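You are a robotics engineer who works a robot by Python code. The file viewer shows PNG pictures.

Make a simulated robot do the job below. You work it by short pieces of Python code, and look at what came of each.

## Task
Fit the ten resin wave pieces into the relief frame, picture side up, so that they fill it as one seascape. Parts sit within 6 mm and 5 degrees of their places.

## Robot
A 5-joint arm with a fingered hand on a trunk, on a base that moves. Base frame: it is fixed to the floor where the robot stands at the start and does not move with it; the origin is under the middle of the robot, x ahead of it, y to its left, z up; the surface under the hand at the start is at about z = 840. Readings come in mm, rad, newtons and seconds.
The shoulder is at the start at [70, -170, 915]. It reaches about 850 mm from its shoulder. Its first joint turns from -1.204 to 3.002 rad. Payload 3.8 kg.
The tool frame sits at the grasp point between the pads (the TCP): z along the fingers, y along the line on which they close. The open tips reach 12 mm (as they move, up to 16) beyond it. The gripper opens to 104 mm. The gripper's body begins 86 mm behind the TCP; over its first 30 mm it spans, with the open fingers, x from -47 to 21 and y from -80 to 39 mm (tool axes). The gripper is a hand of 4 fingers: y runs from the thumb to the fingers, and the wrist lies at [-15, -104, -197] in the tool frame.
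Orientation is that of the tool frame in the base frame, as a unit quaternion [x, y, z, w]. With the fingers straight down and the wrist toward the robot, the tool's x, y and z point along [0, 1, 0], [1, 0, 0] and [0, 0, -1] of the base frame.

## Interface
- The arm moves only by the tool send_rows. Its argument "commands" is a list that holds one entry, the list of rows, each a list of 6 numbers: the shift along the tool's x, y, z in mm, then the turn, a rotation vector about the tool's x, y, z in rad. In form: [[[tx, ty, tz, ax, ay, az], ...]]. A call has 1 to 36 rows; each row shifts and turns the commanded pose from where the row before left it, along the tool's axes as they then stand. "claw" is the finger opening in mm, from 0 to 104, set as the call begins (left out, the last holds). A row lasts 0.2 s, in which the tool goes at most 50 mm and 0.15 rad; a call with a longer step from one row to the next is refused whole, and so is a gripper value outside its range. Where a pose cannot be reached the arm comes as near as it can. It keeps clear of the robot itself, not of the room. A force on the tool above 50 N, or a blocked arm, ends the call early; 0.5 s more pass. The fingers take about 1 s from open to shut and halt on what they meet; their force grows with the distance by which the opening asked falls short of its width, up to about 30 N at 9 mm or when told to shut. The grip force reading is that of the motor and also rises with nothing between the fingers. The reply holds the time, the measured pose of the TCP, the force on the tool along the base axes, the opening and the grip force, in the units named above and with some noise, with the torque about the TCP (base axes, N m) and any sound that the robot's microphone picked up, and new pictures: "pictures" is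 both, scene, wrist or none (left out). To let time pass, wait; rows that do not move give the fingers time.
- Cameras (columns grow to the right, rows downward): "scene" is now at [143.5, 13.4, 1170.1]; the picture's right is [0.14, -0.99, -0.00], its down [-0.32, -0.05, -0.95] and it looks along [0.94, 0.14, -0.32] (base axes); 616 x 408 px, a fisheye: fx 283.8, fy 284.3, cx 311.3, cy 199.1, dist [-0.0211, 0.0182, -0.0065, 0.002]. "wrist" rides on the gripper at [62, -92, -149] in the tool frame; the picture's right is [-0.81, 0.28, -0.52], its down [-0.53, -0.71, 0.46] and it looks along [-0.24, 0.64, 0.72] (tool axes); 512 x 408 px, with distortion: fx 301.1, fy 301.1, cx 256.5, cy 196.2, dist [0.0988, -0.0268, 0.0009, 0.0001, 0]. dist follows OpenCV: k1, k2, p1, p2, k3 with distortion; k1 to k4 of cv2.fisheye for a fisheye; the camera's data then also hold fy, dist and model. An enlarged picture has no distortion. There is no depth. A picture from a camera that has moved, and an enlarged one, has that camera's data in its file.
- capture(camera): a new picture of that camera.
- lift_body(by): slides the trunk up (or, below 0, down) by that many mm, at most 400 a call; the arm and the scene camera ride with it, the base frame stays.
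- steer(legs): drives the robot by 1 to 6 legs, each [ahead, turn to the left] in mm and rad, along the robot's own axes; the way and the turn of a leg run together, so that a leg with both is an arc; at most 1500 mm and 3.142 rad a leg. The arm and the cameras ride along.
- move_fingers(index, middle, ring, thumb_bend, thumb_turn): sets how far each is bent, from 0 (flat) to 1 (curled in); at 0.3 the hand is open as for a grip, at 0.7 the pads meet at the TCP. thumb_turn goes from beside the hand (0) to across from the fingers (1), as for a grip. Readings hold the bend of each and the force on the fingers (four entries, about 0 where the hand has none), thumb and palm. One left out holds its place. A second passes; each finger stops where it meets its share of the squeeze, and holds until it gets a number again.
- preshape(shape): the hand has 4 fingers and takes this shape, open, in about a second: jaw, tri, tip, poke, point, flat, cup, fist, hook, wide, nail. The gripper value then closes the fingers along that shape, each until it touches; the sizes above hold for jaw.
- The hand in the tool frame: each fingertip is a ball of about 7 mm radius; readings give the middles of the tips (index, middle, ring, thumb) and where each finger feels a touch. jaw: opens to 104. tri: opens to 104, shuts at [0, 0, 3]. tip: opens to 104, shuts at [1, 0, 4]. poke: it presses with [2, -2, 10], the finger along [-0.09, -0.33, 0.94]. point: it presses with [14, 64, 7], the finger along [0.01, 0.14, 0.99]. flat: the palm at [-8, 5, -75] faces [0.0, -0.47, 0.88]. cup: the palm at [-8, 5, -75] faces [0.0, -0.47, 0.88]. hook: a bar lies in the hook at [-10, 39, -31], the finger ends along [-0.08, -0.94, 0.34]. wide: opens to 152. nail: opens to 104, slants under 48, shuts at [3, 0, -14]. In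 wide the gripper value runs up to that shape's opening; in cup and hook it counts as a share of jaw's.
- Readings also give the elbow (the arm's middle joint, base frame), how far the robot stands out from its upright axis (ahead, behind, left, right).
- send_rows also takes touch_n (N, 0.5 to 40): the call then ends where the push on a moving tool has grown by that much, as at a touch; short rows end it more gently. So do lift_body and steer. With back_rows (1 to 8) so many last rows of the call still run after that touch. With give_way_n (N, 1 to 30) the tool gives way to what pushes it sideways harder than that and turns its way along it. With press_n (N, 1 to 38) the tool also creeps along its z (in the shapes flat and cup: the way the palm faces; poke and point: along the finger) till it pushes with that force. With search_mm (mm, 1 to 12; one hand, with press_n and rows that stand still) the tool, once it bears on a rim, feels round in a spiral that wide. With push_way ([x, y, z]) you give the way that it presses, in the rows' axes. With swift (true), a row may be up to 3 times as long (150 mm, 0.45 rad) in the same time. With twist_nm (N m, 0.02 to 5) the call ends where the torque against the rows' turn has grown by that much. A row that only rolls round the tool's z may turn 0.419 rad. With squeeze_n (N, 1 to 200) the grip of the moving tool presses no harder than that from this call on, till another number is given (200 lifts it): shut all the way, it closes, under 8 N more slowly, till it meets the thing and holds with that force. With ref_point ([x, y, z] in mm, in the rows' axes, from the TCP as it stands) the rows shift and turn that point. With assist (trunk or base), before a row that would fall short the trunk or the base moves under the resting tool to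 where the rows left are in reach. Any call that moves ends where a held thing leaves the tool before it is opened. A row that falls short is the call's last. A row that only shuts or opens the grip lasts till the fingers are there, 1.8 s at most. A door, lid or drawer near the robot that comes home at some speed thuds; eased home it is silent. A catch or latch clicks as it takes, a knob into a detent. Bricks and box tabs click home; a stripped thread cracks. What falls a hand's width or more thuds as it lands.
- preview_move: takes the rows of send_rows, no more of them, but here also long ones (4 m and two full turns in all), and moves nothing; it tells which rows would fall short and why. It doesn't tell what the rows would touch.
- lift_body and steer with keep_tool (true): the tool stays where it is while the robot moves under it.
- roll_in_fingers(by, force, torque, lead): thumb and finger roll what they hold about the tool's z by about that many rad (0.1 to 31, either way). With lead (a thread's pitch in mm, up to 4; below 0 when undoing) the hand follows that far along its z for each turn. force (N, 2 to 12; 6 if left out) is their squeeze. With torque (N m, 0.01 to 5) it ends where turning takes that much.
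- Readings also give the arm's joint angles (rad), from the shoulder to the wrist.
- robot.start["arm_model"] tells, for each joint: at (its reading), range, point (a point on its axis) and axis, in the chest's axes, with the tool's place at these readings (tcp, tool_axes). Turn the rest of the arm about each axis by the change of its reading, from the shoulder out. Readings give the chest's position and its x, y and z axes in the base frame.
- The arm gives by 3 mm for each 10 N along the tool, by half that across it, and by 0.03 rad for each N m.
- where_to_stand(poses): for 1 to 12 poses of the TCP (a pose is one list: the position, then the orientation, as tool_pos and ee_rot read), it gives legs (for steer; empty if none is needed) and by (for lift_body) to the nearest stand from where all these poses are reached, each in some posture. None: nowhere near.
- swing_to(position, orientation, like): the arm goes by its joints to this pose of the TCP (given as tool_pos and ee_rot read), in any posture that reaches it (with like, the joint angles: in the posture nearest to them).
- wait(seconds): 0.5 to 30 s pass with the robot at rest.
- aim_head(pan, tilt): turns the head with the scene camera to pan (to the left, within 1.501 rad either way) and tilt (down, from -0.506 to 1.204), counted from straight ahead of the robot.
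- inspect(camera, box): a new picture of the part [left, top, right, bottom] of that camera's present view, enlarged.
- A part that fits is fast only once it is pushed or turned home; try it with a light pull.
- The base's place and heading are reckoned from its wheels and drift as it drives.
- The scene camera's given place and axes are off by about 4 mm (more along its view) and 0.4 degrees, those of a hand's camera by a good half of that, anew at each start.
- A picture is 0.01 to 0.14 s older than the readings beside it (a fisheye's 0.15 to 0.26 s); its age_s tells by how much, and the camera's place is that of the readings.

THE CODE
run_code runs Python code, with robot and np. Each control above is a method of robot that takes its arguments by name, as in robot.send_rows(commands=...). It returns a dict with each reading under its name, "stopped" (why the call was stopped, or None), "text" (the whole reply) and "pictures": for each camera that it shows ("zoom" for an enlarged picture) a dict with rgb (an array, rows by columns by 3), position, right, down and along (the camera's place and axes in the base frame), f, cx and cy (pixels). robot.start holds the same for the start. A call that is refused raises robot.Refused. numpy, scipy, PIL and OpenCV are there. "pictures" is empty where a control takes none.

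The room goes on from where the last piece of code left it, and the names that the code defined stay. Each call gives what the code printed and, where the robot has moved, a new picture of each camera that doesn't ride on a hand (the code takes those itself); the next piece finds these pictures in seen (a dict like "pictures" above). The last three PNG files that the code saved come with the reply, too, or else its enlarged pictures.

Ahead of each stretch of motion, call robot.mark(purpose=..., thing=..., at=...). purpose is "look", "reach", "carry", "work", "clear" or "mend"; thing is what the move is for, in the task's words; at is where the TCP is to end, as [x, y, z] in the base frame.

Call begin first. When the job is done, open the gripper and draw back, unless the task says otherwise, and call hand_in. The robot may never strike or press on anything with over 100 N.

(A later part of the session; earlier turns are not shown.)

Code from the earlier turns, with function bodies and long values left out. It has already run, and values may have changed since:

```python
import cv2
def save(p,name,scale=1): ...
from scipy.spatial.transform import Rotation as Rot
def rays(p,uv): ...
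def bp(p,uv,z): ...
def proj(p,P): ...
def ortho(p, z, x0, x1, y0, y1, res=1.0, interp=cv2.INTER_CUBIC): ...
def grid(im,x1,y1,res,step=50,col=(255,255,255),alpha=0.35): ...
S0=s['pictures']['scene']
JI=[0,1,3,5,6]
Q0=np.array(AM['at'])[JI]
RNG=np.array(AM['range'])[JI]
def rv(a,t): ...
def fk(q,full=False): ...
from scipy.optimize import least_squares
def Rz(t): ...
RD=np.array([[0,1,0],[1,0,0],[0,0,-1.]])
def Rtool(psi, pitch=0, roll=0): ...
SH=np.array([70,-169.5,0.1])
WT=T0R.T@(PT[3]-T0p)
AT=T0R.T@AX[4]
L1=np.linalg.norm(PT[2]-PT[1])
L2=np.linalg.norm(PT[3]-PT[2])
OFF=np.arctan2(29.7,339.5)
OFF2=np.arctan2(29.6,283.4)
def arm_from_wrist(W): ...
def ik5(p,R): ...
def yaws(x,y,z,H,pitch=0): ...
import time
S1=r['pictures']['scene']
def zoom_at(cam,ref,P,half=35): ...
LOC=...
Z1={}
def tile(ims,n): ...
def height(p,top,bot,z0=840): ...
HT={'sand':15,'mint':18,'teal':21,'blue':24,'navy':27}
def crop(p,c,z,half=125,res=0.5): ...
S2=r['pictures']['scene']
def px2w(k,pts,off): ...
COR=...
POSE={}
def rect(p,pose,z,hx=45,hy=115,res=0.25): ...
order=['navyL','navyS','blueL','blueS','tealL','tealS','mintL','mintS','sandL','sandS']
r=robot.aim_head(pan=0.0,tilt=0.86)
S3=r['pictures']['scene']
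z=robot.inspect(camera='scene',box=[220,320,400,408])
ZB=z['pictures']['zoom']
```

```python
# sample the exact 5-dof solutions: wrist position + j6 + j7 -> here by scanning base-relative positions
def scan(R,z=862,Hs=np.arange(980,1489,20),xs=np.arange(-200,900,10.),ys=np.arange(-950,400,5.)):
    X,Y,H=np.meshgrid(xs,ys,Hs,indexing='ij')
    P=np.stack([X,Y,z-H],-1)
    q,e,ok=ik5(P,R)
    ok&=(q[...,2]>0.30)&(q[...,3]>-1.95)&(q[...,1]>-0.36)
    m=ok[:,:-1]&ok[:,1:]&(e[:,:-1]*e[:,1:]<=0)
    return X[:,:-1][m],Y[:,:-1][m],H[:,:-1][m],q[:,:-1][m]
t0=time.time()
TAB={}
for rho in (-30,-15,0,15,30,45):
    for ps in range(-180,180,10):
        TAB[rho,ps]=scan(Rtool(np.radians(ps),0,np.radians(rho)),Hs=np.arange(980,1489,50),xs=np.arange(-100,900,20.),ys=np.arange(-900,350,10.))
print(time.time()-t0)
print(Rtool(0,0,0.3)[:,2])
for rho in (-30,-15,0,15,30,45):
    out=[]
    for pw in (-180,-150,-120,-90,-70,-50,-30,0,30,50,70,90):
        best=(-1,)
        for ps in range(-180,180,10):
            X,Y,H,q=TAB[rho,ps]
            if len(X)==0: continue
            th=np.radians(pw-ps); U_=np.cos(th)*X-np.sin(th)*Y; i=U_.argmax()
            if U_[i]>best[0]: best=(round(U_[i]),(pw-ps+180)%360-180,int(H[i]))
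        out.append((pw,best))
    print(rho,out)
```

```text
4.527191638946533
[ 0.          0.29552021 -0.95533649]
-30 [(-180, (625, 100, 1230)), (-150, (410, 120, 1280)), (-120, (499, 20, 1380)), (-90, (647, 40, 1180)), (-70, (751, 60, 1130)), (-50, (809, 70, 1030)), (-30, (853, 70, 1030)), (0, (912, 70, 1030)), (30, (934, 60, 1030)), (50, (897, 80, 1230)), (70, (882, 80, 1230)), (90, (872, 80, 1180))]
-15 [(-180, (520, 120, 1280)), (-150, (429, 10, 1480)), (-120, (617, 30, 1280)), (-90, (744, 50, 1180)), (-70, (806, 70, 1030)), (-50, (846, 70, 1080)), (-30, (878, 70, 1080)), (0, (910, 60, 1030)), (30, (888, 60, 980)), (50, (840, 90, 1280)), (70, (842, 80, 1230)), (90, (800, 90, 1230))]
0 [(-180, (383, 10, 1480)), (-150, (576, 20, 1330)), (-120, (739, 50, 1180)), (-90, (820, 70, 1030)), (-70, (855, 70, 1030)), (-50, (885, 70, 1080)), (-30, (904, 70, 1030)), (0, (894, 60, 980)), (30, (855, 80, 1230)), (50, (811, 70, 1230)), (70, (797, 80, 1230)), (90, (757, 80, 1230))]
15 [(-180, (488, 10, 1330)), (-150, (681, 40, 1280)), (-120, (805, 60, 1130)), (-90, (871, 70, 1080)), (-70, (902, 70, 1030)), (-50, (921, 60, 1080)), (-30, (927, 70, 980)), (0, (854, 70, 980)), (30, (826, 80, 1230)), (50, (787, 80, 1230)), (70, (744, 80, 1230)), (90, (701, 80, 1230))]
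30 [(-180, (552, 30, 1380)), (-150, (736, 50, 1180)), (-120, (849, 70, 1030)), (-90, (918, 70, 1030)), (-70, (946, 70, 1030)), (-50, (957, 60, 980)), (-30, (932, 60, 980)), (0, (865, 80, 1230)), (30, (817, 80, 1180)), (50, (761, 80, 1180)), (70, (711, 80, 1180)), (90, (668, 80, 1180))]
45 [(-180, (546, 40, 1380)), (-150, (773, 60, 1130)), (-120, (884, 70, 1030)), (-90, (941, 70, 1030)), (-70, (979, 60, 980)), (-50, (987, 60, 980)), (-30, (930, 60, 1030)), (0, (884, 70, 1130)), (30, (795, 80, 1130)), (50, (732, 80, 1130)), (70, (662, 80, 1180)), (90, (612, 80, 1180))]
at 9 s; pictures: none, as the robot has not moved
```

```python
def ik5(p,R,branch=0):
    W=p+(R@WT)
    d=W-SH; D=np.linalg.norm(d,axis=-1)
    c=(D**2-L1**2-L2**2)/(2*L1*L2); ok=np.abs(c)<=1
    j4=np.arccos(np.clip(c,-1,1))+OFF+OFF2
    fx=L1*np.sin(OFF)+L2*np.sin(j4-OFF2); fu=L1*np.cos(OFF)+L2*np.cos(j4-OFF2)
    sj=-d[...,1]/fu; ok=ok&(np.abs(sj)<=1)
    j2=np.arcsin(np.clip(sj,-1,1))
    if branch: j2=np.pi-j2
    j1=np.arctan2(d[...,0],-d[...,2])-np.arctan2(fx,fu*np.cos(j2))
    j1=(j1+2.2)%(2*np.pi)-2.2
    b=np.stack([np.cos(j1),0*j1,np.sin(j1)],-1)
    u=np.stack([np.sin(j1)*np.cos(j2),-np.sin(j2),-np.cos(j1)*np.cos(j2)],-1)
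    n=np.cross(u,b); a=R@AT
    err=np.arcsin(np.clip((a*n).sum(-1),-1,1))
    th=np.arctan2((a*b).sum(-1),(a*u).sum(-1)); j6=th-j4
    xt=R[...,:,0]; m=np.cross(a,n)
    j7=-np.arctan2((xt*m).sum(-1),-(xt*n).sum(-1))
    q=np.stack([j1,j2,j4,j6,j7],-1)
    ok=ok&np.all((q>=RNG[:,0])&(q<=RNG[:,1]),-1)
    return q,err,ok
PS=np.radians(np.arange(-180,181,1.)); RPS=np.array([Rtool(a) for a in PS])
def yawsol(x,y,z,H):
    out=[]
    for br in (0,1):
        q,e,ok=ik5(np.array([x,y,z-H]),RPS,br)
        for k in np.where((e[:-1]*e[1:]<=0)&ok[:-1]&ok[1:]&(np.abs(e[:-1]-e[1:])<0.3))[0]:
            out.append((round(np.degrees(PS[k])),br,q[k]))
    return out
for D in (450,570,680,740,790):
    print('D',D)
    for H in (950,1000,1050,1100,1150,1200,1250,1300,1400):
        print('  H',H,' '.join(f"{x}:"+str([(f'{(a+90+180)%360-180}'+"'"*b) for a,b,_ in yawsol(x,-D,862,H)]).replace("'",'',0).replace('"','') for x in (-100,0,100,200,300,400,500)))
```

```text
D 450
  H 950 -100:[] 0:[] 100:[] 200:[] 300:[] 400:[] 500:[162']
  H 1000 -100:[] 0:[] 100:[] 200:[] 300:[] 400:[] 500:[160']
  H 1050 -100:[] 0:[] 100:[] 200:[] 300:[] 400:[] 500:[153']
  H 1100 -100:[] 0:[] 100:[] 200:[] 300:[] 400:[] 500:[141']
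  H 1150 -100:[] 0:[] 100:[] 200:[] 300:[] 400:[] 500:['14', 124']
  H 1200 -100:[] 0:[] 100:[] 200:[] 300:[] 400:[] 500:['17', 95']
  H 1250 -100:[] 0:[] 100:[] 200:[] 300:[] 400:[136'] 500:['22', 70']
  H 1300 -100:[] 0:[] 100:[] 200:[] 300:[] 400:['4'] 500:['28']
  H 1400 -100:[] 0:[] 100:['-13'] 200:['-7', '110'] 300:['-33', '36'] 400:['-69', '33'] 500:['40']
D 570
  H 950 -100:[] 0:[] 100:[] 200:[] 300:[] 400:[] 500:[129']
  H 1000 -100:[] 0:[] 100:[] 200:[] 300:[] 400:[] 500:[127']
  H 1050 -100:[] 0:[] 100:[] 200:[] 300:[] 400:[] 500:[123']
  H 1100 -100:[] 0:[] 100:[] 200:[] 300:[] 400:[168'] 500:['-4', 114']
  H 1150 -100:[] 0:[] 100:[] 200:[] 300:[] 400:[150'] 500:['-5', 100']
  H 1200 -100:[] 0:[] 100:[] 200:[] 300:[] 400:[130'] 500:['-4', 79']
  H 1250 -100:[] 0:[] 100:[] 200:[] 300:[154'] 400:[105'] 500:['0']
  H 1300 -100:[] 0:[] 100:[] 200:[] 300:[] 400:['-87'] 500:['6']
  H 1400 -100:['100'] 0:['110'] 100:['108'] 200:['27', '91'] 300:[] 400:['-7'] 500:['22']
D 680
  H 950 -100:[] 0:[] 100:[] 200:[] 300:[] 400:[] 500:['14', 87']
  H 1000 -100:[] 0:[] 100:[] 200:[] 300:[] 400:[116'] 500:['7', 87']
  H 1050 -100:[] 0:[] 100:[] 200:[] 300:[139'] 400:[114'] 500:['2', 84']
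  H 1100 -100:[] 0:[] 100:[] 200:[] 300:[135'] 400:['-41', 109'] 500:['-2', 76']
  H 1150 -100:[] 0:[] 100:[] 200:[] 300:[127'] 400:['-45', 100'] 500:['-3', 65']
  H 1200 -100:[] 0:[] 100:[] 200:[] 300:[115'] 400:['-45', 84'] 500:['-2']
  H 1250 -100:[] 0:['118'] 100:['126'] 200:['118'] 300:[] 400:['-41', 56'] 500:['2']
  H 1300 -100:[] 0:['102'] 100:['108'] 200:['100'] 300:['72'] 400:['-33'] 500:['9']
  H 1400 -100:[] 0:['70'] 100:['15', '70'] 200:[] 300:[] 400:['-6'] 500:[]
D 740
  H 950 -100:[] 0:[] 100:[] 200:[] 300:[] 400:['-7'] 500:['30']
  H 1000 -100:[] 0:[] 100:[] 200:[] 300:[] 400:['-16', 86'] 500:['19']
  H 1050 -100:[67'] 0:[] 100:[] 200:[] 300:[] 400:['-23', 86'] 500:['13']
  H 1100 -100:[71'] 0:[] 100:[] 200:[] 300:['-67', 102'] 400:['-27', 81'] 500:['10']
  H 1150 -100:[71'] 0:[] 100:[] 200:[] 300:['-69'] 400:['-29', 71'] 500:['10']
  H 1200 -100:[67'] 0:[] 100:[] 200:['99'] 300:['-66'] 400:['-27', 54'] 500:[]
  H 1250 -100:[] 0:[] 100:['91'] 200:['87'] 300:[] 400:['-23'] 500:[]
  H 1300 -100:[] 0:['70'] 100:['78'] 200:['69'] 300:[] 400:['-14'] 500:[]
  H 1400 -100:['-1'] 0:['10', '38'] 100:[] 200:[] 300:[] 400:[] 500:[]
D 790
  H 950 -100:[30'] 0:[56'] 100:[] 200:[] 300:['-26'] 400:['9'] 500:[]
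  H 1000 -100:[39'] 0:[64'] 100:[] 200:['-66'] 300:['-36'] 400:['-2'] 500:[]
  H 1050 -100:[45'] 0:[69'] 100:[] 200:['-73'] 300:['-43'] 400:['-8', 58'] 500:[]
  H 1100 -100:[48'] 0:[] 100:[] 200:['-75'] 300:['-46', 75'] 400:['-12'] 500:[]
  H 1150 -100:[47'] 0:[] 100:[] 200:[] 300:['-47', 68'] 400:['-11'] 500:[]
  H 1200 -100:[] 0:[] 100:[] 200:['72'] 300:['-44', 55'] 400:['-6'] 500:[]
  H 1250 -100:[] 0:[] 100:['64'] 200:['58'] 300:[] 400:[] 500:[]
  H 1300 -100:[] 0:[] 100:['49'] 200:[] 300:[] 400:[] 500:[]
  H 1400 -100:[] 0:[] 100:[] 200:[] 300:[] 400:[] 500:[]
at 9 s; pictures: none, as the robot has not moved
```

```python
from scipy import ndimage as ndi
# rough edge guesses from the rectified picture (1/3 mm px; tile 660x240), pixel coords within tile
G={'navyL':([(84,61),(576,55)],[(84,206),(150,185),(215,170),(300,190),(385,209),(480,188),(576,165)]),
'navyS':([(122,63),(537,57)],[(123,176),(200,195),(280,212),(360,195),(455,171),(539,185)]),
'blueL':([(29,65),(110,50),(200,28),(290,50),(372,69),(460,50),(548,33),(632,53)],[(28,158),(130,180),(230,201),(340,180),(450,161),(550,182),(630,203)]),
'blueS':([(179,62),(240,42),(303,31),(390,52),(480,70)],[(180,180),(270,203),(380,182),(481,160)]),
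'tealL':([(65,56),(150,67),(260,48),(375,26),(490,46),(596,60)],[(66,199),(130,182),(205,163),(280,180),(365,198),(450,180),(525,158),(597,173)]),
'tealS':([(141,60),(240,42),(335,22),(430,38),(516,53)],[(142,176),(222,196),(300,178),(380,158),(450,170),(520,188)]),
'mintL':([(48,56),(155,28),(240,48),(322,65),(400,48),(483,28),(615,65)],[(48,197),(140,180),(232,161),(330,180),(425,198),(520,180),(615,162)]),
'mintS':([(162,54),(295,20),(380,38),(455,54),(498,49)],[(162,188),(240,168),(315,153),(410,172),(501,188)]),
'sandL':([(46,65),(120,47),(195,33),(290,52),(390,72),(485,54),(578,36),(615,41)],[(46,183),(615,188)]),
'sandS':([(162,48),(240,68),(315,81),(410,62),(502,43)],[(161,193),(503,196)])}
from scipy.interpolate import CubicSpline
EDGE={}
vis=[]
for k in order:
    im=rect(Z1[k],POSE[k],840+HT[k[:4]],40,110,1/3); f=cv2.cvtColor(im,cv2.COLOR_RGB2LAB).astype(float); f=ndi.gaussian_filter(f,(0.8,2.5,0))
    g=np.linalg.norm(np.gradient(f,axis=0),axis=2); es=[]
    for pts in G[k]:
        pts=np.array(pts,float); cols=np.arange(pts[0,0]+5,pts[-1,0]-5,3).astype(int)
        r0=CubicSpline(pts[:,0],pts[:,1],bc_type='natural')(cols)
        rr=[]
        for c,a in zip(cols,r0):
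            w=np.arange(-4,4.01,0.25)+a; v=ndi.map_coordinates(g,[w,np.full_like(w,c)],order=1)*np.exp(-((w-a)/6)**2); rr.append(w[v.argmax()])
        es.append(np.stack([40-np.array(rr)/3,110-cols/3],1))
    EDGE[k]=es
LEN={k:float(np.linalg.norm((c[0]+c[3]-c[1]-c[2])/2)) for k,c in COR.items()}
ROWS=[('sandL','sandS'),('mintS','mintL'),('tealL','tealS'),('blueS','blueL'),('navyL','navyS')]
GAP=1.6
# joint fit: pieces placed in relief coordinates (u up, v left), 4 sine boundaries, 2 straight
names=[k for r_ in ROWS for k in r_]
V0={}
for a,b in ROWS:
    tot=LEN[a]+LEN[b]+GAP; V0[a]=tot/2-LEN[a]/2; V0[b]=-tot/2+LEN[b]/2
def bound(P,i,v):
    if i==0: return 0*v
    if i==5: return 0*v+P[16]
    c,A,lam,ph=P[4*(i-1):4*i]; return c+A*np.cos(2*np.pi*(151-v-ph)/lam)
def resid(P):
    out=[]
    for j,k in enumerate(names):
        u0,dy=P[17+2*j:19+2*j]; row=j//2
        for e,i in zip(EDGE[k],(row+1,row)):
            u=e[:,0]-dy*e[:,1]+u0; v=e[:,1]+V0[k]+dy*e[:,0]
            out.append(u-bound(P,i,v))
    return np.concatenate(out)
P0=np.r_[45,6,126,48, 88,6,106,45, 132,6,140,103, 175,6,116,42, 220, np.array([[22+44*(j//2),0] for j in range(10)]).ravel()]
sol=least_squares(resid,P0,loss='soft_l1',f_scale=0.4); PB=sol.x
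print(PB[:17].round(2)); print(PB[17:].reshape(-1,2).round(3)); print(np.std(resid(PB)),np.abs(resid(PB)).max())
def outline_rel(k,n=60):
    row=names.index(k)//2; v=np.linspace(V0[k]+LEN[k]/2,V0[k]-LEN[k]/2,n)
    return np.r_[np.stack([bound(PB,row+1,v),v],1),np.stack([bound(PB,row,v),v],1)[::-1]]
vis=[]
for k in order:
    j=names.index(k); u0,dy=PB[17+2*j:19+2*j]
    im=rect(Z1[k],POSE[k],840+HT[k[:4]],40,110,1/3).copy(); o=outline_rel(k)-[u0,V0[k]]
    o=np.stack([o[:,0]+dy*o[:,1],o[:,1]-dy*o[:,0]],1)
    cv2.polylines(im,[np.round(np.stack([(110-o[:,1])*3,(40-o[:,0])*3],1)*16).astype(np.int32)],True,(255,0,0),1,cv2.LINE_AA,4); vis.append(im)
save(tile(vis,2),'a.png')
```

```text
[ 44.52   6.23 127.06  47.69  89.25   6.23 107.3   43.57 134.25   6.41
 142.66  98.98 178.57   6.25 116.98  41.15 222.72]
[[ 2.21990e+01  8.00000e-03]
 [ 2.51020e+01  8.00000e-03]
 [ 6.13680e+01 -1.20000e-02]
 [ 6.44920e+01  3.00000e-03]
 [ 1.09194e+02 -1.50000e-02]
 [ 1.07557e+02 -1.20000e-02]
 [ 1.55469e+02  3.00000e-03]
 [ 1.54946e+02  1.00000e-02]
 [ 2.01763e+02 -1.30000e-02]
 [ 2.02400e+02 -1.70000e-02]]
0.42923730390478226 3.326248916590629
at 9 s; pictures: a.png
```

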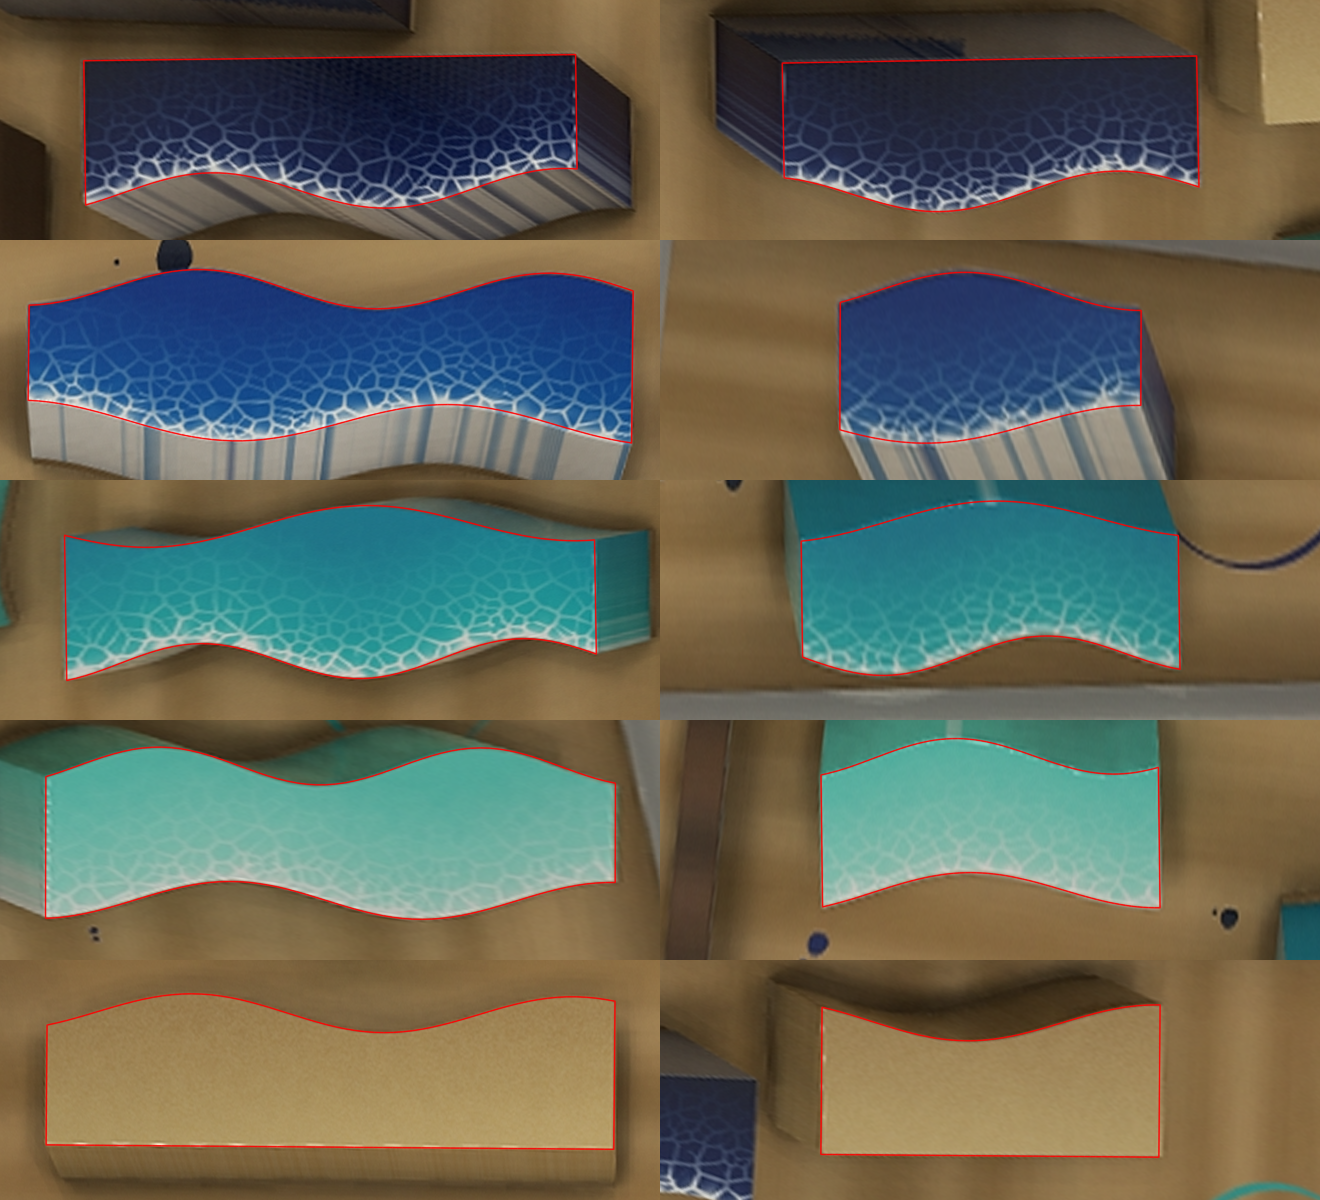

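```python
TH0=np.radians(6.0)
def R2(t): return np.array([[np.cos(t),-np.sin(t)],[np.sin(t),np.cos(t)]])
def centroid(o):
    x,y=o[:,0],o[:,1]; x1,y1=np.roll(x,-1),np.roll(y,-1); c=x*y1-x1*y; A=c.sum()/2
    return np.array([((x+x1)*c).sum(),((y+y1)*c).sum()])/(6*A),abs(A)
CEN={};OUT={};WP={}
for j,k in enumerate(names):
    o=outline_rel(k); c,A=centroid(o); CEN[k]=c; OUT[k]=o-c
    u0,dy=PB[17+2*j:19+2*j]; d=c-[u0,V0[k]]
    yaw=POSE[k][2]-dy; pos=POSE[k][:2]+R2(yaw)@d
    WP[k]=np.r_[R2(-TH0)@pos,(yaw-TH0+np.pi)%(2*np.pi)-np.pi]   # table axes
    print(k,'cen',c.round(1),'mass g',round(A*HT[k[:4]]*1.15e-3),'table pose',WP[k][:2].round(1),round(np.degrees(WP[k][2]),1))
def edges(k,v):
    row=names.index(k)//2; v=np.asarray(v,float)+CEN[k][1]
    return bound(PB,row,v)-CEN[k][0],bound(PB,row+1,v)-CEN[k][0]
for k in names:
    print(k,end=': ')
    for v in (20,10,0,-10,-20):
        a,b=edges(k,v); a2,b2=edges(k,v+1); print(f"v{v} w{b-a:.0f} shore{np.degrees(np.arctan(a2-a)):.0f} deep{np.degrees(np.arctan(b2-b)):.0f}",end=' | ')
    print()
fc=bp(Z1['frame'],[(0,0)],858)
cs=np.array([(1056,61),(1088.5,-243),(859.5,-268.5),(827,37.5)]); cs=S1['position'][:2]+(cs-S1['position'][:2])*(1516.8-858)/(1516.8-856)
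print((cs@R2(-TH0).T).round(1))
for nm,uv in dict(fl=(119,270),fr=(509,250),bl=(163,169),br=(454,159)).items(): print(nm,(R2(-TH0)@bp(S1,[uv],840)[0][:2]).round())
z=robot.inspect(camera='scene',box=[150,270,250,340]); ZL=z['pictures']['zoom']
z=robot.inspect(camera='scene',box=[30,200,130,270]); ZW=z['pictures']['zoom']
z=robot.inspect(camera='scene',box=[390,210,510,310]); ZR=z['pictures']['zoom']
save(tile([ZL['rgb'],ZW['rgb'],ZR['rgb']],3),'a.png')
```

```text
sandL cen [22.9 56.8] mass g 148 table pose [663.9 106.5] -1.6
sandS cen [ 22.1 -96.6] mass g 85 table pose [ 912.8 -422.5] 89.9
mintS cen [67.2 96.1] mass g 102 table pose [971.4  54.4] -173.6
mintL cen [ 67.3 -56.1] mass g 178 table pose [ 962.5 -533.6] 76.2
tealL cen [111.8  63.6] mass g 184 table pose [815.4  97.7] -90.7
tealS cen [112.  -87.9] mass g 140 table pose [1027.6  220. ] 179.9
blueS cen [156.2 105.1] mass g 129 table pose [1014.7  476.1] 6.5
blueL cen [156.8 -52.2] mass g 248 table pose [ 677.8 -177.5] -11.6
navyL cen [200.8  69.7] mass g 221 table pose [ 688. -360.] -89.4
navyS cen [200.7 -81.3] mass g 187 table pose [ 749.9 -431.8] 87.8
sandL: v20 w46 shore0 deep16 | v10 w43 shore0 deep17 | v0 w40 shore0 deep13 | v-10 w39 shore0 deep6 | v-20 w38 shore0 deep-2 | 
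sandS: v20 w39 shore0 deep9 | v10 w38 shore0 deep1 | v0 w39 shore0 deep-7 | v-10 w41 shore0 deep-14 | v-20 w44 shore0 deep-17 | 
mintS: v20 w45 shore-11 deep-11 | v10 w45 shore-3 deep1 | v0 w44 shore6 deep12 | v-10 w43 shore13 deep19 | v-20 w42 shore17 deep20 | 
mintL: v20 w36 shore10 deep18 | v10 w36 shore15 deep9 | v0 w39 shore17 deep-3 | v-10 w43 shore15 deep-13 | v-20 w48 shore10 deep-19 | 
tealL: v20 w45 shore20 deep-16 | v10 w51 shore19 deep-13 | v0 w56 shore12 deep-8 | v-10 w58 shore0 deep-1 | v-20 w56 shore-11 deep6 | 
tealS: v20 w53 shore-15 deep-14 | v10 w51 shore-20 deep-9 | v0 w49 shore-18 deep-2 | v-10 w46 shore-11 deep5 | v-20 w43 shore0 deep11 | 
blueS: v20 w55 shore2 deep-14 | v10 w56 shore-5 deep-6 | v0 w55 shore-11 deep4 | v-10 w51 shore-15 deep13 | v-20 w45 shore-16 deep18 | 
blueL: v20 w51 shore-8 deep18 | v10 w46 shore-13 deep18 | v0 w40 shore-16 deep13 | v-10 w36 shore-15 deep4 | v-20 w34 shore-12 deep-6 | 
navyL: v20 w41 shore16 deep0 | v10 w44 shore19 deep0 | v0 w48 shore16 deep0 | v-10 w50 shore9 deep0 | v-20 w50 shore-1 deep0 | 
navyS: v20 w50 shore5 deep0 | v10 w50 shore-5 deep0 | v0 w48 shore-14 deep0 | v-10 w45 shore-18 deep0 | v-20 w42 shore-18 deep0 | 
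[[1053.8  -49.6]
 [1054.3 -354.4]
 [ 824.6 -355.8]
 [ 824.3  -49. ]]
fl [556. 592.]
fr [ 562. -722.]
bl [1090.  601.]
br [1095. -727.]
at 9 s; pictures: a.png
```

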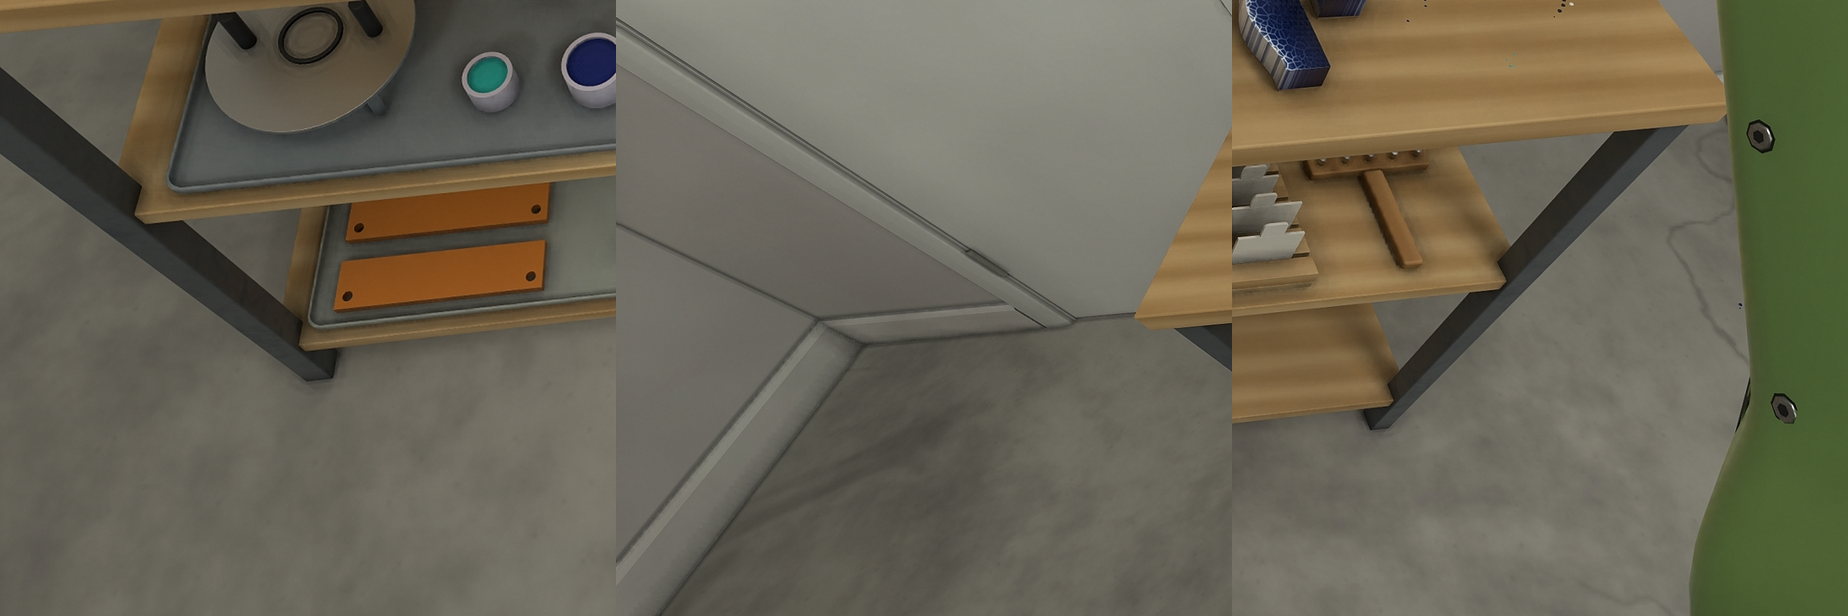

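```python
def tb(P): return (R2(-TH0)@np.asarray(P)[:2]).round()
print('legL',[tb(bp(ZL,[uv],0)[0]) for uv in [(305,381),(333,378)]],'legR',[tb(bp(ZR,[uv],0)[0]) for uv in [(138,431),(156,429)]])
print('wall base',[tb(bp(ZW,[uv],0)[0]) for uv in [(250,345),(430,327),(470,318),(50,610)]])
print('shelf corner',[ (z_,tb(bp(ZL,[(301,350)],z_)[0])) for z_ in (80,100,120,150)])
print('right corner',[tb(bp(S2,[uv],0)[0]) for uv in [(535,172),(541,195)]])
# stands
OCT=np.array([(272,113),(113,272),(80,309),(-80,309),(-113,272),(-272,113),(-272,-113),(-113,-272),(-80,-309),(80,-309),(113,-272),(272,-113)])
def umax(th,margin=20): return 560-margin-(OCT@R2(th).T)[:,0].max()
SLOT={k:np.array([824.5+1.5+CEN[k][0]+0.6*(names.index(k)//2),-202.2+CEN[k][1],0.]) for k in names}
def stands(P,psi,th,Ub=None,pitch=0,roll=0,Hs=np.arange(1000,1481,20),mar=0.08,br=(0,)):
    Ub=umax(th) if Ub is None else Ub
    Vs=np.arange(-1100,900,4.); V_,H_=np.meshgrid(Vs,Hs,indexing='ij')
    d=np.stack([P[0]-Ub+0*V_,P[1]-V_],-1)@R2(th)
    p=np.concatenate([d,(P[2]-H_)[...,None]],-1); R=Rtool(psi-th,pitch,roll); out=[]
    for b in br:
        q,e,ok=ik5(p,R,b); ok=ok&np.all((q>RNG[:,0]+mar)&(q<RNG[:,1]-mar),-1)&(q[...,2]>0.35)
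        m=ok[:-1]&ok[1:]&(e[:-1]*e[1:]<=0)&(np.abs(e[:-1]-e[1:])<0.2)
        for i,j in zip(*np.where(m)): out.append((Vs[i],Hs[j],b,q[i,j]))
    return out
def show(o):
    if not o: return '-'
    o=sorted(o,key=lambda a:(a[1],a[0])); s_=[o[0],o[len(o)//2],o[-1]]
    return ' ; '.join(f"V{a[0]:.0f} H{a[1]} q{np.round(a[3],1)}" for a in s_)
for thd in (0,45,70,90):
    th=np.radians(thd); print('heading',thd,round(umax(th)))
    for k in names:
        psi=WP[k][2]
        if abs(psi)>2.5: psi=psi-np.sign(psi)*np.pi
        print('  pick',k,show(stands((*WP[k][:2],855),psi,th)))
    for k in ('sandL','tealS','navyS'): print('  place',k,show(stands((*SLOT[k][:2],875),0,th)))
```

```text
legL [array([573., 600.]), array([573., 570.])] legR [array([ 574., -694.]), array([ 574., -723.])]
wall base [array([1082., 1952.]), array([1087., 1568.]), array([1102., 1488.]), array([ 560., 1943.])]
shelf corner [(80, array([581., 578.])), (100, array([574., 570.])), (120, array([568., 562.])), (150, array([559., 549.]))]
right corner [array([ 1064., -1624.]), array([  875., -1637.])]
heading 0 268
  pick sandL V264 H1220 q[-0.1  0.   2.4 -1.7  0. ] ; V268 H1360 q[-0.3  0.   2.  -1.1  0. ] ; V272 H1480 q[-0.2  0.   1.6 -0.7  0. ]
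  pick sandS -
  pick mintS V164 H1000 q[ 1.1 -0.1  1.3 -1.7 -0.1] ; V164 H1180 q[ 0.8 -0.1  1.2 -1.4 -0.1] ; V156 H1360 q[ 0.8 -0.1  0.6 -0.7 -0.1]
  pick mintL -
  pick tealL -
  pick tealS V372 H1000 q[ 1.3 -0.   0.9 -1.5  0. ] ; V372 H1140 q[ 1.  -0.   0.9 -1.2  0. ] ; V372 H1260 q[ 1.  -0.   0.4 -0.8  0. ]
  pick blueS V576 H1000 q[ 1.2 -0.1  1.  -1.5 -0. ] ; V580 H1140 q[ 1.  -0.1  0.9 -1.3 -0.1] ; V572 H1280 q[ 1.  -0.1  0.5 -0.8 -0.1]
  pick blueL V20 H1200 q[-0.   0.2  2.4 -1.8  0.3] ; V40 H1340 q[-0.2  0.2  2.1 -1.2  0.3] ; V64 H1480 q[-0.2  0.2  1.5 -0.7  0.3]
  pick navyL V416 H1000 q[ 1.1  1.1  0.7 -1.5  0.7] ; V116 H1300 q[ 0.1  0.6  1.7 -1.7  1.5] ; V296 H1400 q[ 0.4  0.7  0.6 -0.9  1.3]
  pick navyS -
  place sandL V8 H1120 q[ 0.6 -0.   1.9 -1.9 -0. ] ; V8 H1300 q[ 0.3 -0.   1.7 -1.3 -0. ] ; V8 H1480 q[ 0.3 -0.   1.  -0.7 -0. ]
  place tealS V-136 H1000 q[ 1.1 -0.   1.5 -1.9  0. ] ; V-136 H1220 q[ 0.7 -0.   1.4 -1.4  0. ] ; V-136 H1440 q[ 0.7 -0.   0.5 -0.6  0. ]
  place navyS V-132 H1000 q[ 1.3 -0.   0.9 -1.5  0. ] ; V-132 H1140 q[ 1.1 -0.   0.9 -1.3  0. ] ; V-132 H1280 q[ 1.  -0.   0.4 -0.8  0. ]
heading 45 265
  pick sandL -
  pick sandS -
  pick mintS V-124 H1000 q[ 1.   0.4  1.5 -1.9  0.4] ; V480 H1240 q[-1.   1.5  0.7  0.5  2. ] ; V-16 H1480 q[ 0.5  0.4  0.4 -0.4  0.6]
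  pick mintL -
  pick tealL V180 H1400 q[ 0.1  0.5  1.4 -1.9  2.2] ; V208 H1440 q[ 0.   0.5  1.3 -1.7  2.2] ; V236 H1480 q[ 0.   0.5  1.1 -1.6  2.2]
  pick tealS V80 H1000 q[ 1.   0.5  1.3 -1.8  0.4] ; V76 H1220 q[ 0.7  0.4  1.2 -1.3  0.6] ; V160 H1420 q[ 0.7  0.4  0.4 -0.5  0.6]
  pick blueS V300 H1000 q[ 1.   0.4  1.3 -1.8  0.4] ; V296 H1220 q[ 0.7  0.4  1.2 -1.3  0.5] ; V368 H1420 q[ 0.7  0.4  0.4 -0.5  0.5]
  pick blueL -
  pick navyL V-236 H1420 q[-0.3  0.4  1.8 -1.9  2.4] ; V-208 H1460 q[-0.4  0.4  1.6 -1.7  2.4] ; V-196 H1480 q[-0.4  0.4  1.5 -1.7  2.4]
  pick navyS -
  place sandL V-264 H1180 q[ 0.3  0.4  2.1 -1.9  0.7] ; V356 H1360 q[-0.9  1.1  0.6  0.5  1.7] ; V-96 H1480 q[-0.2  0.6  1.4 -0.8  1. ]
  place tealS V-440 H1100 q[ 0.7  0.4  1.7 -1.9  0.6] ; V-408 H1300 q[ 0.3  0.4  1.5 -1.4  0.7] ; V-312 H1480 q[ 0.2  0.5  1.  -0.7  0.8]
  place navyS V-416 H1000 q[ 1.1  0.5  1.3 -1.8  0.4] ; V-432 H1220 q[ 0.7  0.4  1.2 -1.4  0.6] ; V-360 H1420 q[ 0.6  0.4  0.6 -0.7  0.6]
heading 70 222
  pick sandL V-40 H1260 q[-0.4  0.7  2.4 -1.9  1.6] ; V-12 H1280 q[-0.6  0.8  2.4 -1.7  1.7] ; V-12 H1280 q[-0.6  0.8  2.4 -1.7  1.7]
  pick sandS V-256 H1240 q[-1.1  1.3  0.4  1.4  1. ] ; V-476 H1280 q[-0.9  1.5  1.   0.8  1.2] ; V-324 H1280 q[-1.   1.3  0.7  1.1  1. ]
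  pick mintS V-300 H1000 q[ 1.1  0.7  1.1 -1.7  0.6] ; V-320 H1200 q[ 0.8  0.6  0.8 -1.2  0.7] ; V-256 H1360 q[ 0.7  0.6  0.4 -0.7  0.8]
  pick mintL V-404 H1220 q[-1.   1.4  0.4  1.2  1.3] ; V-540 H1260 q[-0.9  1.5  0.8  0.8  1.4] ; V-496 H1260 q[-0.9  1.4  0.7  0.9  1.3]
  pick tealL V-124 H1380 q[ 0.6  0.5  0.7 -1.8  2.4] ; V-100 H1420 q[ 0.6  0.5  0.5 -1.7  2.4] ; V-84 H1440 q[ 0.6  0.5  0.4 -1.6  2.4]
  pick tealS V-76 H1000 q[ 1.1  0.8  0.9 -1.6  0.6] ; V-104 H1140 q[ 1.   0.7  0.7 -1.3  0.7] ; V-80 H1260 q[ 0.9  0.7  0.4 -0.9  0.7]
  pick blueS V144 H1000 q[ 1.2  0.8  0.9 -1.5  0.5] ; V120 H1160 q[ 1.   0.7  0.6 -1.2  0.6] ; V700 H1280 q[-1.1  1.3  0.6  0.4  2.2]
  pick blueL V-312 H1280 q[-0.4  0.7  2.3 -1.9  1.7] ; V-288 H1300 q[-0.5  0.7  2.3 -1.8  1.8] ; V-248 H1320 q[-0.7  0.8  2.3 -1.6  2. ]
  pick navyL V-552 H1460 q[ 0.2  0.3  1.1 -1.9  2.6] ; V-540 H1480 q[ 0.2  0.3  1.  -1.8  2.6] ; V-540 H1480 q[ 0.2  0.3  1.  -1.8  2.6]
  pick navyS V-560 H1340 q[-1.   1.4  1.7  0.1  1.2] ; V-488 H1380 q[-1.   1.2  1.6  0.2  1. ] ; V-432 H1400 q[-1.   1.2  1.4  0.3  0.9]
  place sandL V-492 H1140 q[ 0.6  0.6  1.6 -1.9  1. ] ; V-424 H1360 q[ 0.2  0.6  1.4 -1.3  1.2] ; V-76 H1480 q[-0.7  0.9  1.3 -0.5  1.8]
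  place tealS V-620 H1000 q[ 1.   0.7  1.3 -1.9  0.7] ; V-628 H1280 q[ 0.6  0.6  1.  -1.3  1. ] ; V-492 H1480 q[ 0.4  0.6  0.5 -0.6  1.1]
  place navyS V-568 H1000 q[ 1.2  0.8  0.9 -1.6  0.5] ; V-608 H1140 q[ 1.   0.7  0.7 -1.3  0.7] ; V-580 H1280 q[ 0.9  0.7  0.4 -0.9  0.7]
heading 90 231
  pick sandL V-268 H1280 q[-0.1  0.6  1.9 -1.9  1.6] ; V-196 H1340 q[-0.3  0.7  2.  -1.7  1.8] ; V-60 H1360 q[-0.8  0.8  2.1 -1.5  2.2]
  pick sandS V-696 H1280 q[-0.9  1.5  0.9  0.6  1.5] ; V-616 H1320 q[-0.9  1.3  0.9  0.7  1.3] ; V-456 H1340 q[-0.9  1.1  0.5  1.   1.1]
  pick mintS V-416 H1000 q[ 1.1  1.   0.7 -1.5  0.6] ; V-440 H1100 q[ 1.1  0.9  0.5 -1.3  0.7] ; V100 H1400 q[-1.   1.   0.8  0.   2.2]
  pick mintL V-796 H1260 q[-0.9  1.4  0.8  0.6  1.6] ; V-756 H1280 q[-0.9  1.4  0.8  0.6  1.6] ; V-708 H1300 q[-0.9  1.3  0.7  0.7  1.5]
  pick tealL -
  pick tealS V-180 H1000 q[ 1.2  1.1  0.6 -1.4  0.6] ; V-200 H1060 q[ 1.2  1.   0.4 -1.3  0.7] ; V-200 H1100 q[ 1.1  1.   0.4 -1.2  0.7]
  pick blueS V44 H1000 q[ 1.2  1.   0.6 -1.4  0.5] ; V32 H1040 q[ 1.2  1.   0.5 -1.3  0.6] ; V572 H1340 q[-1.   1.   0.5  0.3  2.3]
  pick blueL V-528 H1320 q[-0.1  0.6  1.8 -1.9  1.8] ; V-444 H1380 q[-0.4  0.6  1.9 -1.7  2. ] ; V-324 H1400 q[-0.8  0.7  2.  -1.5  2.2]
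  pick navyL -
  pick navyS V-776 H1320 q[-0.9  1.4  1.6 -0.1  1.5] ; V-632 H1420 q[-0.9  1.   1.4  0.1  1.1] ; V-376 H1480 q[-0.9  0.7  0.7  0.8  0.7]
  place sandL V-652 H1060 q[ 0.9  0.8  1.2 -1.9  1. ] ; V-640 H1300 q[ 0.5  0.7  1.  -1.4  1.2] ; V-192 H1480 q[-0.9  0.9  1.3 -0.6  2.2]
  place tealS V-752 H1000 q[ 1.1  1.   1.  -1.7  0.8] ; V-788 H1180 q[ 0.9  0.8  0.7 -1.3  1. ] ; V-220 H1460 q[-0.9  0.9  0.7 -0.1  2.2]
  place navyS V-672 H1000 q[ 1.2  1.1  0.6 -1.5  0.6] ; V-696 H1060 q[ 1.2  1.1  0.5 -1.3  0.6] ; V-704 H1100 q[ 1.2  1.   0.4 -1.2  0.7]
at 9 s; pictures: none, as the robot has not moved
```

```python
def tri(obs):
    A=np.zeros((3,3)); b=np.zeros(3)
    for p,uv in obs:
        d=rays(p,[uv])[0]; M=np.eye(3)-np.outer(d,d); A+=M; b+=M@p['position']
    X=np.linalg.solve(A,b); return X,[np.round(proj(p,[X])[0]-uv,1) for p,uv in obs]
X,e=tri([(S0,(124,26)),(S1,(87,45)),(S3,(66,24))]); print('shelf corner',tb(X),X[2],e)
import glob; print(sorted(glob.glob('pics/*'))[:8])
# tray outline on ortho views
zt=zoom_at('scene',S3,(780,500,860),62)
o=ortho(zt,880,500,1050,250,750,0.6); save(grid(o,1050,750,0.6,alpha=0.2),'a.png'); save(zt,'b.png')
```

```text
shelf corner [872. 601.] 1472.9235923850065 [array([-0.2, -0. ]), array([ 0.2, -0.7]), array([0.1, 0.7])]
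['pics/000_scene.json', 'pics/000_scene.png', 'pics/000_wrist.json', 'pics/000_wrist.png', 'pics/001_scene.json', 'pics/001_scene.png', 'pics/002_zoom.json', 'pics/002_zoom.png']
at 9 s; pictures: a.png, b.png
```

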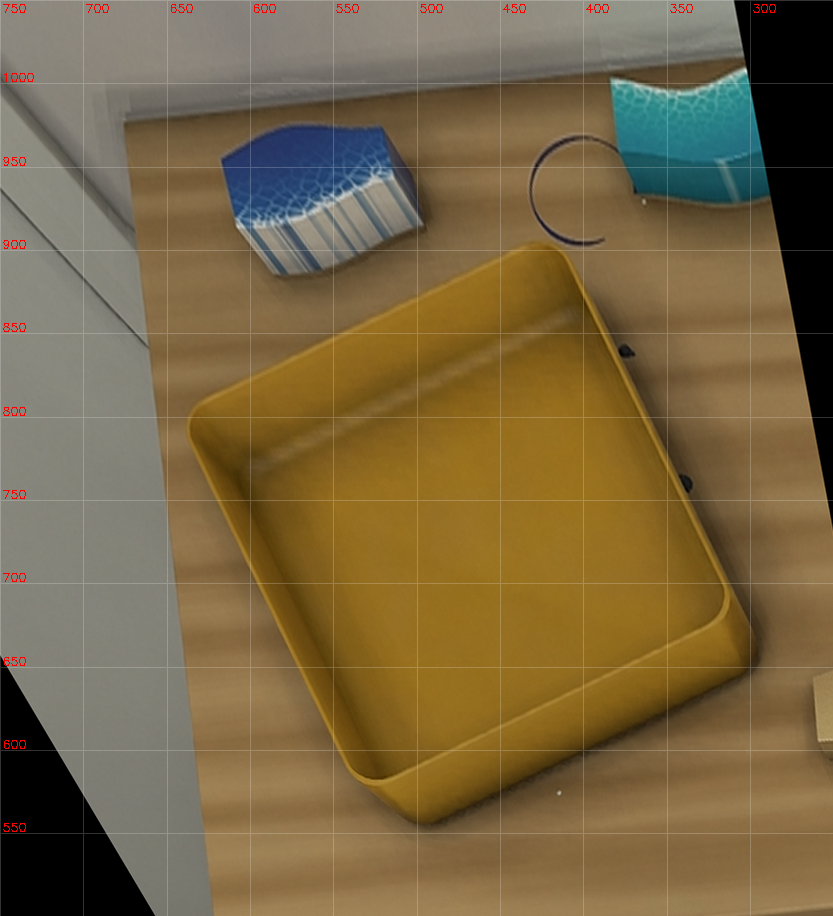

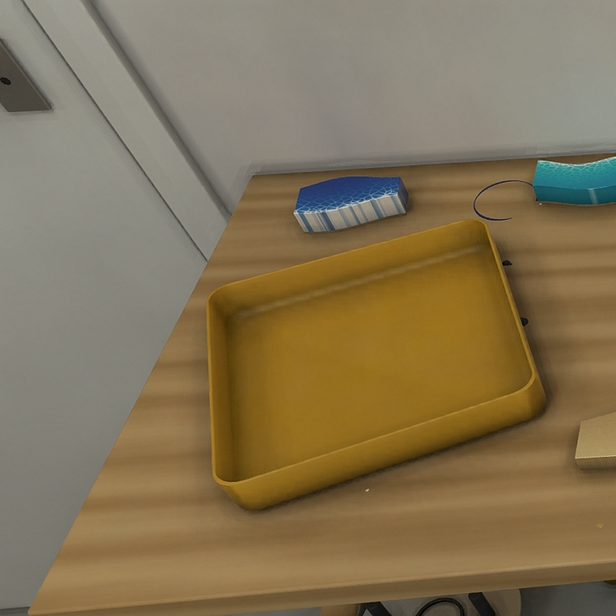

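```python
GR={'sandL':(-9,-5),'sandS':(7,0),'mintS':(8,-1),'mintL':(11,-12),'tealL':(-8,0),'tealS':(12,12),'blueS':(8,5),'blueL':(-14,4),'navyL':(-10,-2),'navyS':(8,1)}
def grasp_local(k,v=None,g=None):
    v=GR[k][0] if v is None else v; g=np.radians(GR[k][1] if g is None else g)
    a,b=edges(k,v); c=np.array([(a+b)/2,v]); d=np.array([np.cos(g),np.sin(g)])
    ts=np.arange(-40,40,0.05); P=c+ts[:,None]*d; lo,hi=edges(k,P[:,1]); ins=ts[(P[:,0]>lo)&(P[:,0]<hi)]
    return c+d*(ins[0]+ins[-1])/2,g,ins[-1]-ins[0]
def grasp_world(k,pose,flip=False):
    c,g,w=grasp_local(k); return pose[:2]+R2(pose[2])@c,wrap(pose[2]+g+(np.pi if flip else 0)),w
def wrap(a): return (a+np.pi)%(2*np.pi)-np.pi
def posture_cost(q,sens):
    m=np.minimum(q-RNG[:,0],RNG[:,1]-q); m=m.copy(); m[...,2]=np.minimum(q[...,2]-0.25,RNG[2,1]-q[...,2])
    c=(np.clip(0.35-m,0,None)**2).sum(-1)*60+np.clip(q[...,1]-1.05,0,None)**2*40
    return c+np.clip(np.degrees(sens)-0.15,0,None)*25
def cands(P,psi,Us=np.arange(60,261,20),ths=np.radians(np.arange(0,121,5)),Hs=np.arange(1020,1421,40),Vs=np.arange(-1000,900,8.)):
    out=[]
    for th in ths:
        us=Us[Us<=umax(th,22)]
        U_,H_,V_=np.meshgrid(us,Hs,Vs,indexing='ij'); R=Rtool(psi-th)
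        def mk(U_,V_,H_): return np.concatenate([np.stack([P[0]-U_,P[1]-V_],-1)@R2(th),(P[2]-H_)[...,None]],-1)
        q,e,ok=ik5(mk(U_,V_,H_),R)
        m=ok[...,:-1]&ok[...,1:]&(e[...,:-1]*e[...,1:]<=0)&(np.abs(e[...,:-1]-e[...,1:])<0.2)
        if not m.any(): continue
        e0=e[...,:-1][m]; e1=e[...,1:][m]; V=V_[...,:-1][m]+(Vs[1]-Vs[0])*e0/(e0-e1); U=U_[...,:-1][m]; H=H_[...,:-1][m]
        p=mk(U,V,H); q,e,ok=ik5(p,R)
        sens=np.sqrt(sum((ik5(p+d,R)[1]-e)**2 for d in np.eye(3)))
        mm=np.minimum(q-RNG[:,0],RNG[:,1]-q).min(-1); good=ok&(mm>0.08)&(q[:,2]>0.38)
        out.append(np.c_[U,V,np.full_like(V,th),H,q,posture_cost(q,sens),np.degrees(sens)][good])
    return np.concatenate(out) if out else np.zeros((0,11))
def move_cost(A,B):
    d=B[None,:,:2]-A[:,None,:2]; L=np.linalg.norm(d,axis=-1); ang=np.arctan2(d[...,1],d[...,0]); best=None
    for rev in (0,np.pi):
        t=np.abs(wrap(ang+rev-A[:,None,2]))+np.abs(wrap(B[None,:,2]-ang-rev))
        best=t if best is None else np.minimum(best,t)
    best=np.where(L<12,np.abs(wrap(B[None,:,2]-A[:,None,2])),best)
    return L/200+best*3+np.abs(A[:,None,3]-B[None,:,3])/100+np.abs(A[:,None,4:9]-B[None,:,4:9]).max(-1)*1.0
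ZT=840.
TASK=[]
for k in ['sandL','sandS','mintS','mintL','tealL','tealS','blueS','blueL','navyL','navyS']:
    fl=k in('mintS','tealS'); c,psi,w=grasp_world(k,WP[k],fl)
    TASK.append(('pick '+k,cands((*c,ZT+HT[k[:4]]+4),psi)))
    c,psi,w=grasp_world(k,SLOT[k]); TASK.append(('place '+k,cands((*c,ZT+16+HT[k[:4]]+4),psi)))
def dp(start,tasks):
    prev=start[None]; cost=np.zeros(1); back=[]; Cs=[]
    for nm,C in tasks:
        C=C[np.argsort(C[:,9])[:1800]]
        M=cost[:,None]+move_cost(prev,C); back.append(M.argmin(0)); cost=M.min(0)+C[:,9]; prev=C; Cs.append(C)
    i=cost.argmin(); path=[]
    for C,b in zip(Cs[::-1],back[::-1]): path.append(C[i]); i=b[i]
    return path[::-1],cost.min()
def fmt(c): return f"U{c[0]:.0f} V{c[1]:.0f} th{np.degrees(c[2]):.0f} H{c[3]:.0f} q{np.round(c[4:9],2)} cost{c[9]:.1f} sens{c[10]:.2f}"
st=np.r_[0,0,-TH0,1300,Q0,0,0]
print([(n,len(c)) for n,c in TASK])
path,c=dp(st,TASK); print(c)
for (nm,_),c in zip(TASK,path): print(nm,fmt(c))
```

```text
[('pick sandL', 1603), ('place sandL', 1927), ('pick sandS', 45), ('place sandS', 1952), ('pick mintS', 884), ('place mintS', 1668), ('pick mintL', 43), ('place mintL', 1686), ('pick tealL', 369), ('place tealL', 1319), ('pick tealS', 253), ('place tealS', 1060), ('pick blueS', 350), ('place blueS', 771), ('pick blueL', 1602), ('place blueL', 812), ('pick navyL', 389), ('place navyL', 492), ('pick navyS', 321), ('place navyS', 462)]
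141.38549459354996
pick sandL U60 V29 th55 H1380 q[-0.16  0.62  1.67 -1.25  1.26] cost0.3 sens0.16
place sandL U220 V-550 th85 H1380 q[ 0.29  0.67  1.04 -1.27  1.39] cost0.5 sens0.17
pick sandS U220 V-542 th90 H1340 q[-0.92  1.18  0.71  0.86  1.18] cost18.6 sens0.83
place sandS U200 V-683 th80 H1340 q[ 0.37  0.65  1.11 -1.3   1.21] cost0.3 sens0.16
pick mintS U220 V-241 th65 H1340 q[ 0.62  0.56  0.73 -0.94  0.8 ] cost0.0 sens0.15
place mintS U160 V-364 th65 H1340 q[ 0.52  0.59  0.92 -1.11  0.94] cost0.0 sens0.15
pick mintL U220 V-725 th95 H1340 q[-0.87  1.19  0.7   0.54  1.62] cost15.6 sens0.73
place mintL U200 V-509 th75 H1420 q[ 0.27  0.66  0.91 -1.1   1.36] cost0.3 sens0.16
pick tealL U220 V-108 th70 H1420 q[ 0.54  0.47  0.64 -1.75  2.44] cost2.0 sens0.21
place tealL U120 V-190 th35 H1300 q[ 0.9   0.37  0.56 -0.88  0.38] cost0.1 sens0.14
pick tealS U240 V-20 th50 H1300 q[ 0.87  0.4   0.55 -0.86  0.43] cost0.2 sens0.15
place tealS U160 V-546 th55 H1300 q[ 0.86  0.45  0.59 -0.92  0.49] cost0.1 sens0.15
pick blueS U240 V255 th50 H1300 q[ 0.8   0.4   0.7  -0.94  0.46] cost0.0 sens0.13
place blueS U180 V-277 th50 H1300 q[ 0.85  0.47  0.63 -0.95  0.52] cost0.0 sens0.15
pick blueL U60 V-442 th70 H1340 q[ 0.09  0.63  1.54 -1.49  1.34] cost0.8 sens0.18
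place blueL U200 V-340 th35 H1340 q[ 0.76  0.32  0.72 -0.9   0.39] cost0.0 sens0.11
pick navyL U60 V-441 th60 H1420 q[ 0.4   0.5   0.87 -1.79  2.32] cost1.5 sens0.17
place navyL U260 V-211 th45 H1420 q[ 0.59  0.46  0.65 -0.75  0.66] cost0.0 sens0.12
pick navyS U220 V-603 th85 H1420 q[-0.95  1.12  1.47  0.15  1.07] cost7.1 sens0.38
place navyS U240 V-414 th50 H1380 q[ 0.7   0.48  0.59 -0.81  0.63] cost0.0 sens0.15
at 9 s; pictures: none, as the robot has not moved
```

```python
LOCZ={'th':TH0,'t':np.zeros(2)}      # table axes -> odometry frame
def t2o(P): P=np.asarray(P,float); return np.concatenate([P[...,:2]@R2(LOCZ['th']).T+LOCZ['t'],P[...,2:]],-1)
def o2t(P): P=np.asarray(P,float); return np.concatenate([(P[...,:2]-LOCZ['t'])@R2(LOCZ['th']),P[...,2:]],-1)
ST={}
def upd(r):
    for k_,v in r.items():
        if k_ not in('pictures','text'): ST[k_]=v
    return r
upd(r)
def chest():
    return np.array(ST['chest position'],float),np.array(ST['chest axes'],float).T
def base_t():
    c,Rc=chest(); return np.r_[o2t(c)[:2],wrap(np.arctan2(Rc[1,0],Rc[0,0])-LOCZ['th']),c[2]]
def qnow(): return np.array(ST['joint angles'])[JI]
def tool_o(): return np.array(ST['tool_pos'],float),Rot.from_quat(ST['ee_rot']).as_matrix()
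def tool_t():
    p,R=tool_o(); return o2t(p),Rz(-LOCZ['th'])@R
def ypr(R):
    # yaw, pitch, roll of the hand, as for Rtool (deg)
    a=Rot.from_matrix(R@RD.T).as_euler('ZYX'); return np.degrees([a[0],-a[1],a[2]])
def fk_t(q,b):
    p,R,pts,ax=fk(q,True); Rb=Rz(b[2]); o=np.array([b[0],b[1],b[3]]); return Rb@p+o,Rb@R,pts@Rb.T+o
def solve_q(P,R,b,q0,w=(1,0.5,3),freeH=0):
    # exact position, least weighted turn (about piece-long, piece-short, vertical); optional free trunk
    Y=R[:,1].copy(); Y[2]=0; Y/=np.linalg.norm(Y); A=np.stack([Y,np.cross([0,0,1],Y),[0,0,1]])
    def f(x):
        bb=np.array(b,float).copy(); 
        if freeH: bb[3]+=x[5]*100
        p,R_,_=fk_t(x[:5],bb); e=A@Rot.from_matrix(R_@R.T).as_rotvec()
        return np.r_[(p-P)*10,np.degrees(e)*w,x[5]*100*freeH if freeH else x[5]]
    s_=least_squares(f,np.r_[q0,0],bounds=(np.r_[RNG[:,0],-5],np.r_[RNG[:,1],5]))
    bb=np.array(b,float).copy(); bb[3]+=s_.x[5]*100 if freeH else 0
    p,R_,_=fk_t(s_.x[:5],bb); return s_.x[:5],p,R_,bb[3],np.degrees(A@Rot.from_matrix(R_@R.T).as_rotvec())
def q7(q): o=np.zeros(7); o[JI]=q; return [float(a) for a in o]
print(ypr(Rtool(0.3,0.1,0.05)),base_t(),qnow(),tool_t()[0],fk_t(qnow(),base_t())[0])
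c,psi,w=grasp_world('sandL',WP['sandL']); print(c,np.degrees(psi),w)
for H in (1260,1300,1340,1380):
    ths=np.radians(np.arange(20,90,0.5)); res=[]
    for th in ths:
        p=np.r_[R2(-th)@c,842-H]; q,e,ok=ik5(p,Rtool(psi-th)); res.append((abs(e),th,q,ok))
    a=min(res,key=lambda a:a[0]); print(H,np.degrees(a[1]),a[2].round(2),a[0],a[3])
```

```text
[17.18873385  5.72957795  2.86478898] [-1.36187301e-01  6.17618830e-01 -1.04719755e-01  1.29970000e+03] [ 2.215 -0.143  0.387 -1.957  0.143] [ 583.19307363 -129.16787089 1554.4       ] [ 583.59659236 -128.09235268 1554.3308085 ]
[660.00673146  97.60611515] -6.601703459058885 38.6999999999978
1260 47.0 [ 0.24  0.51  1.64 -1.48  0.91] 0.0008178678151953938 True
1300 49.0 [ 0.18  0.53  1.56 -1.37  0.97] 0.004668800607787971 True
1340 52.0 [ 0.12  0.55  1.47 -1.25  1.05] 0.0019502631458894499 True
1380 55.5 [ 0.06  0.58  1.35 -1.12  1.13] 0.002957125956998705 True
at 9 s; pictures: none, as the robot has not moved
```

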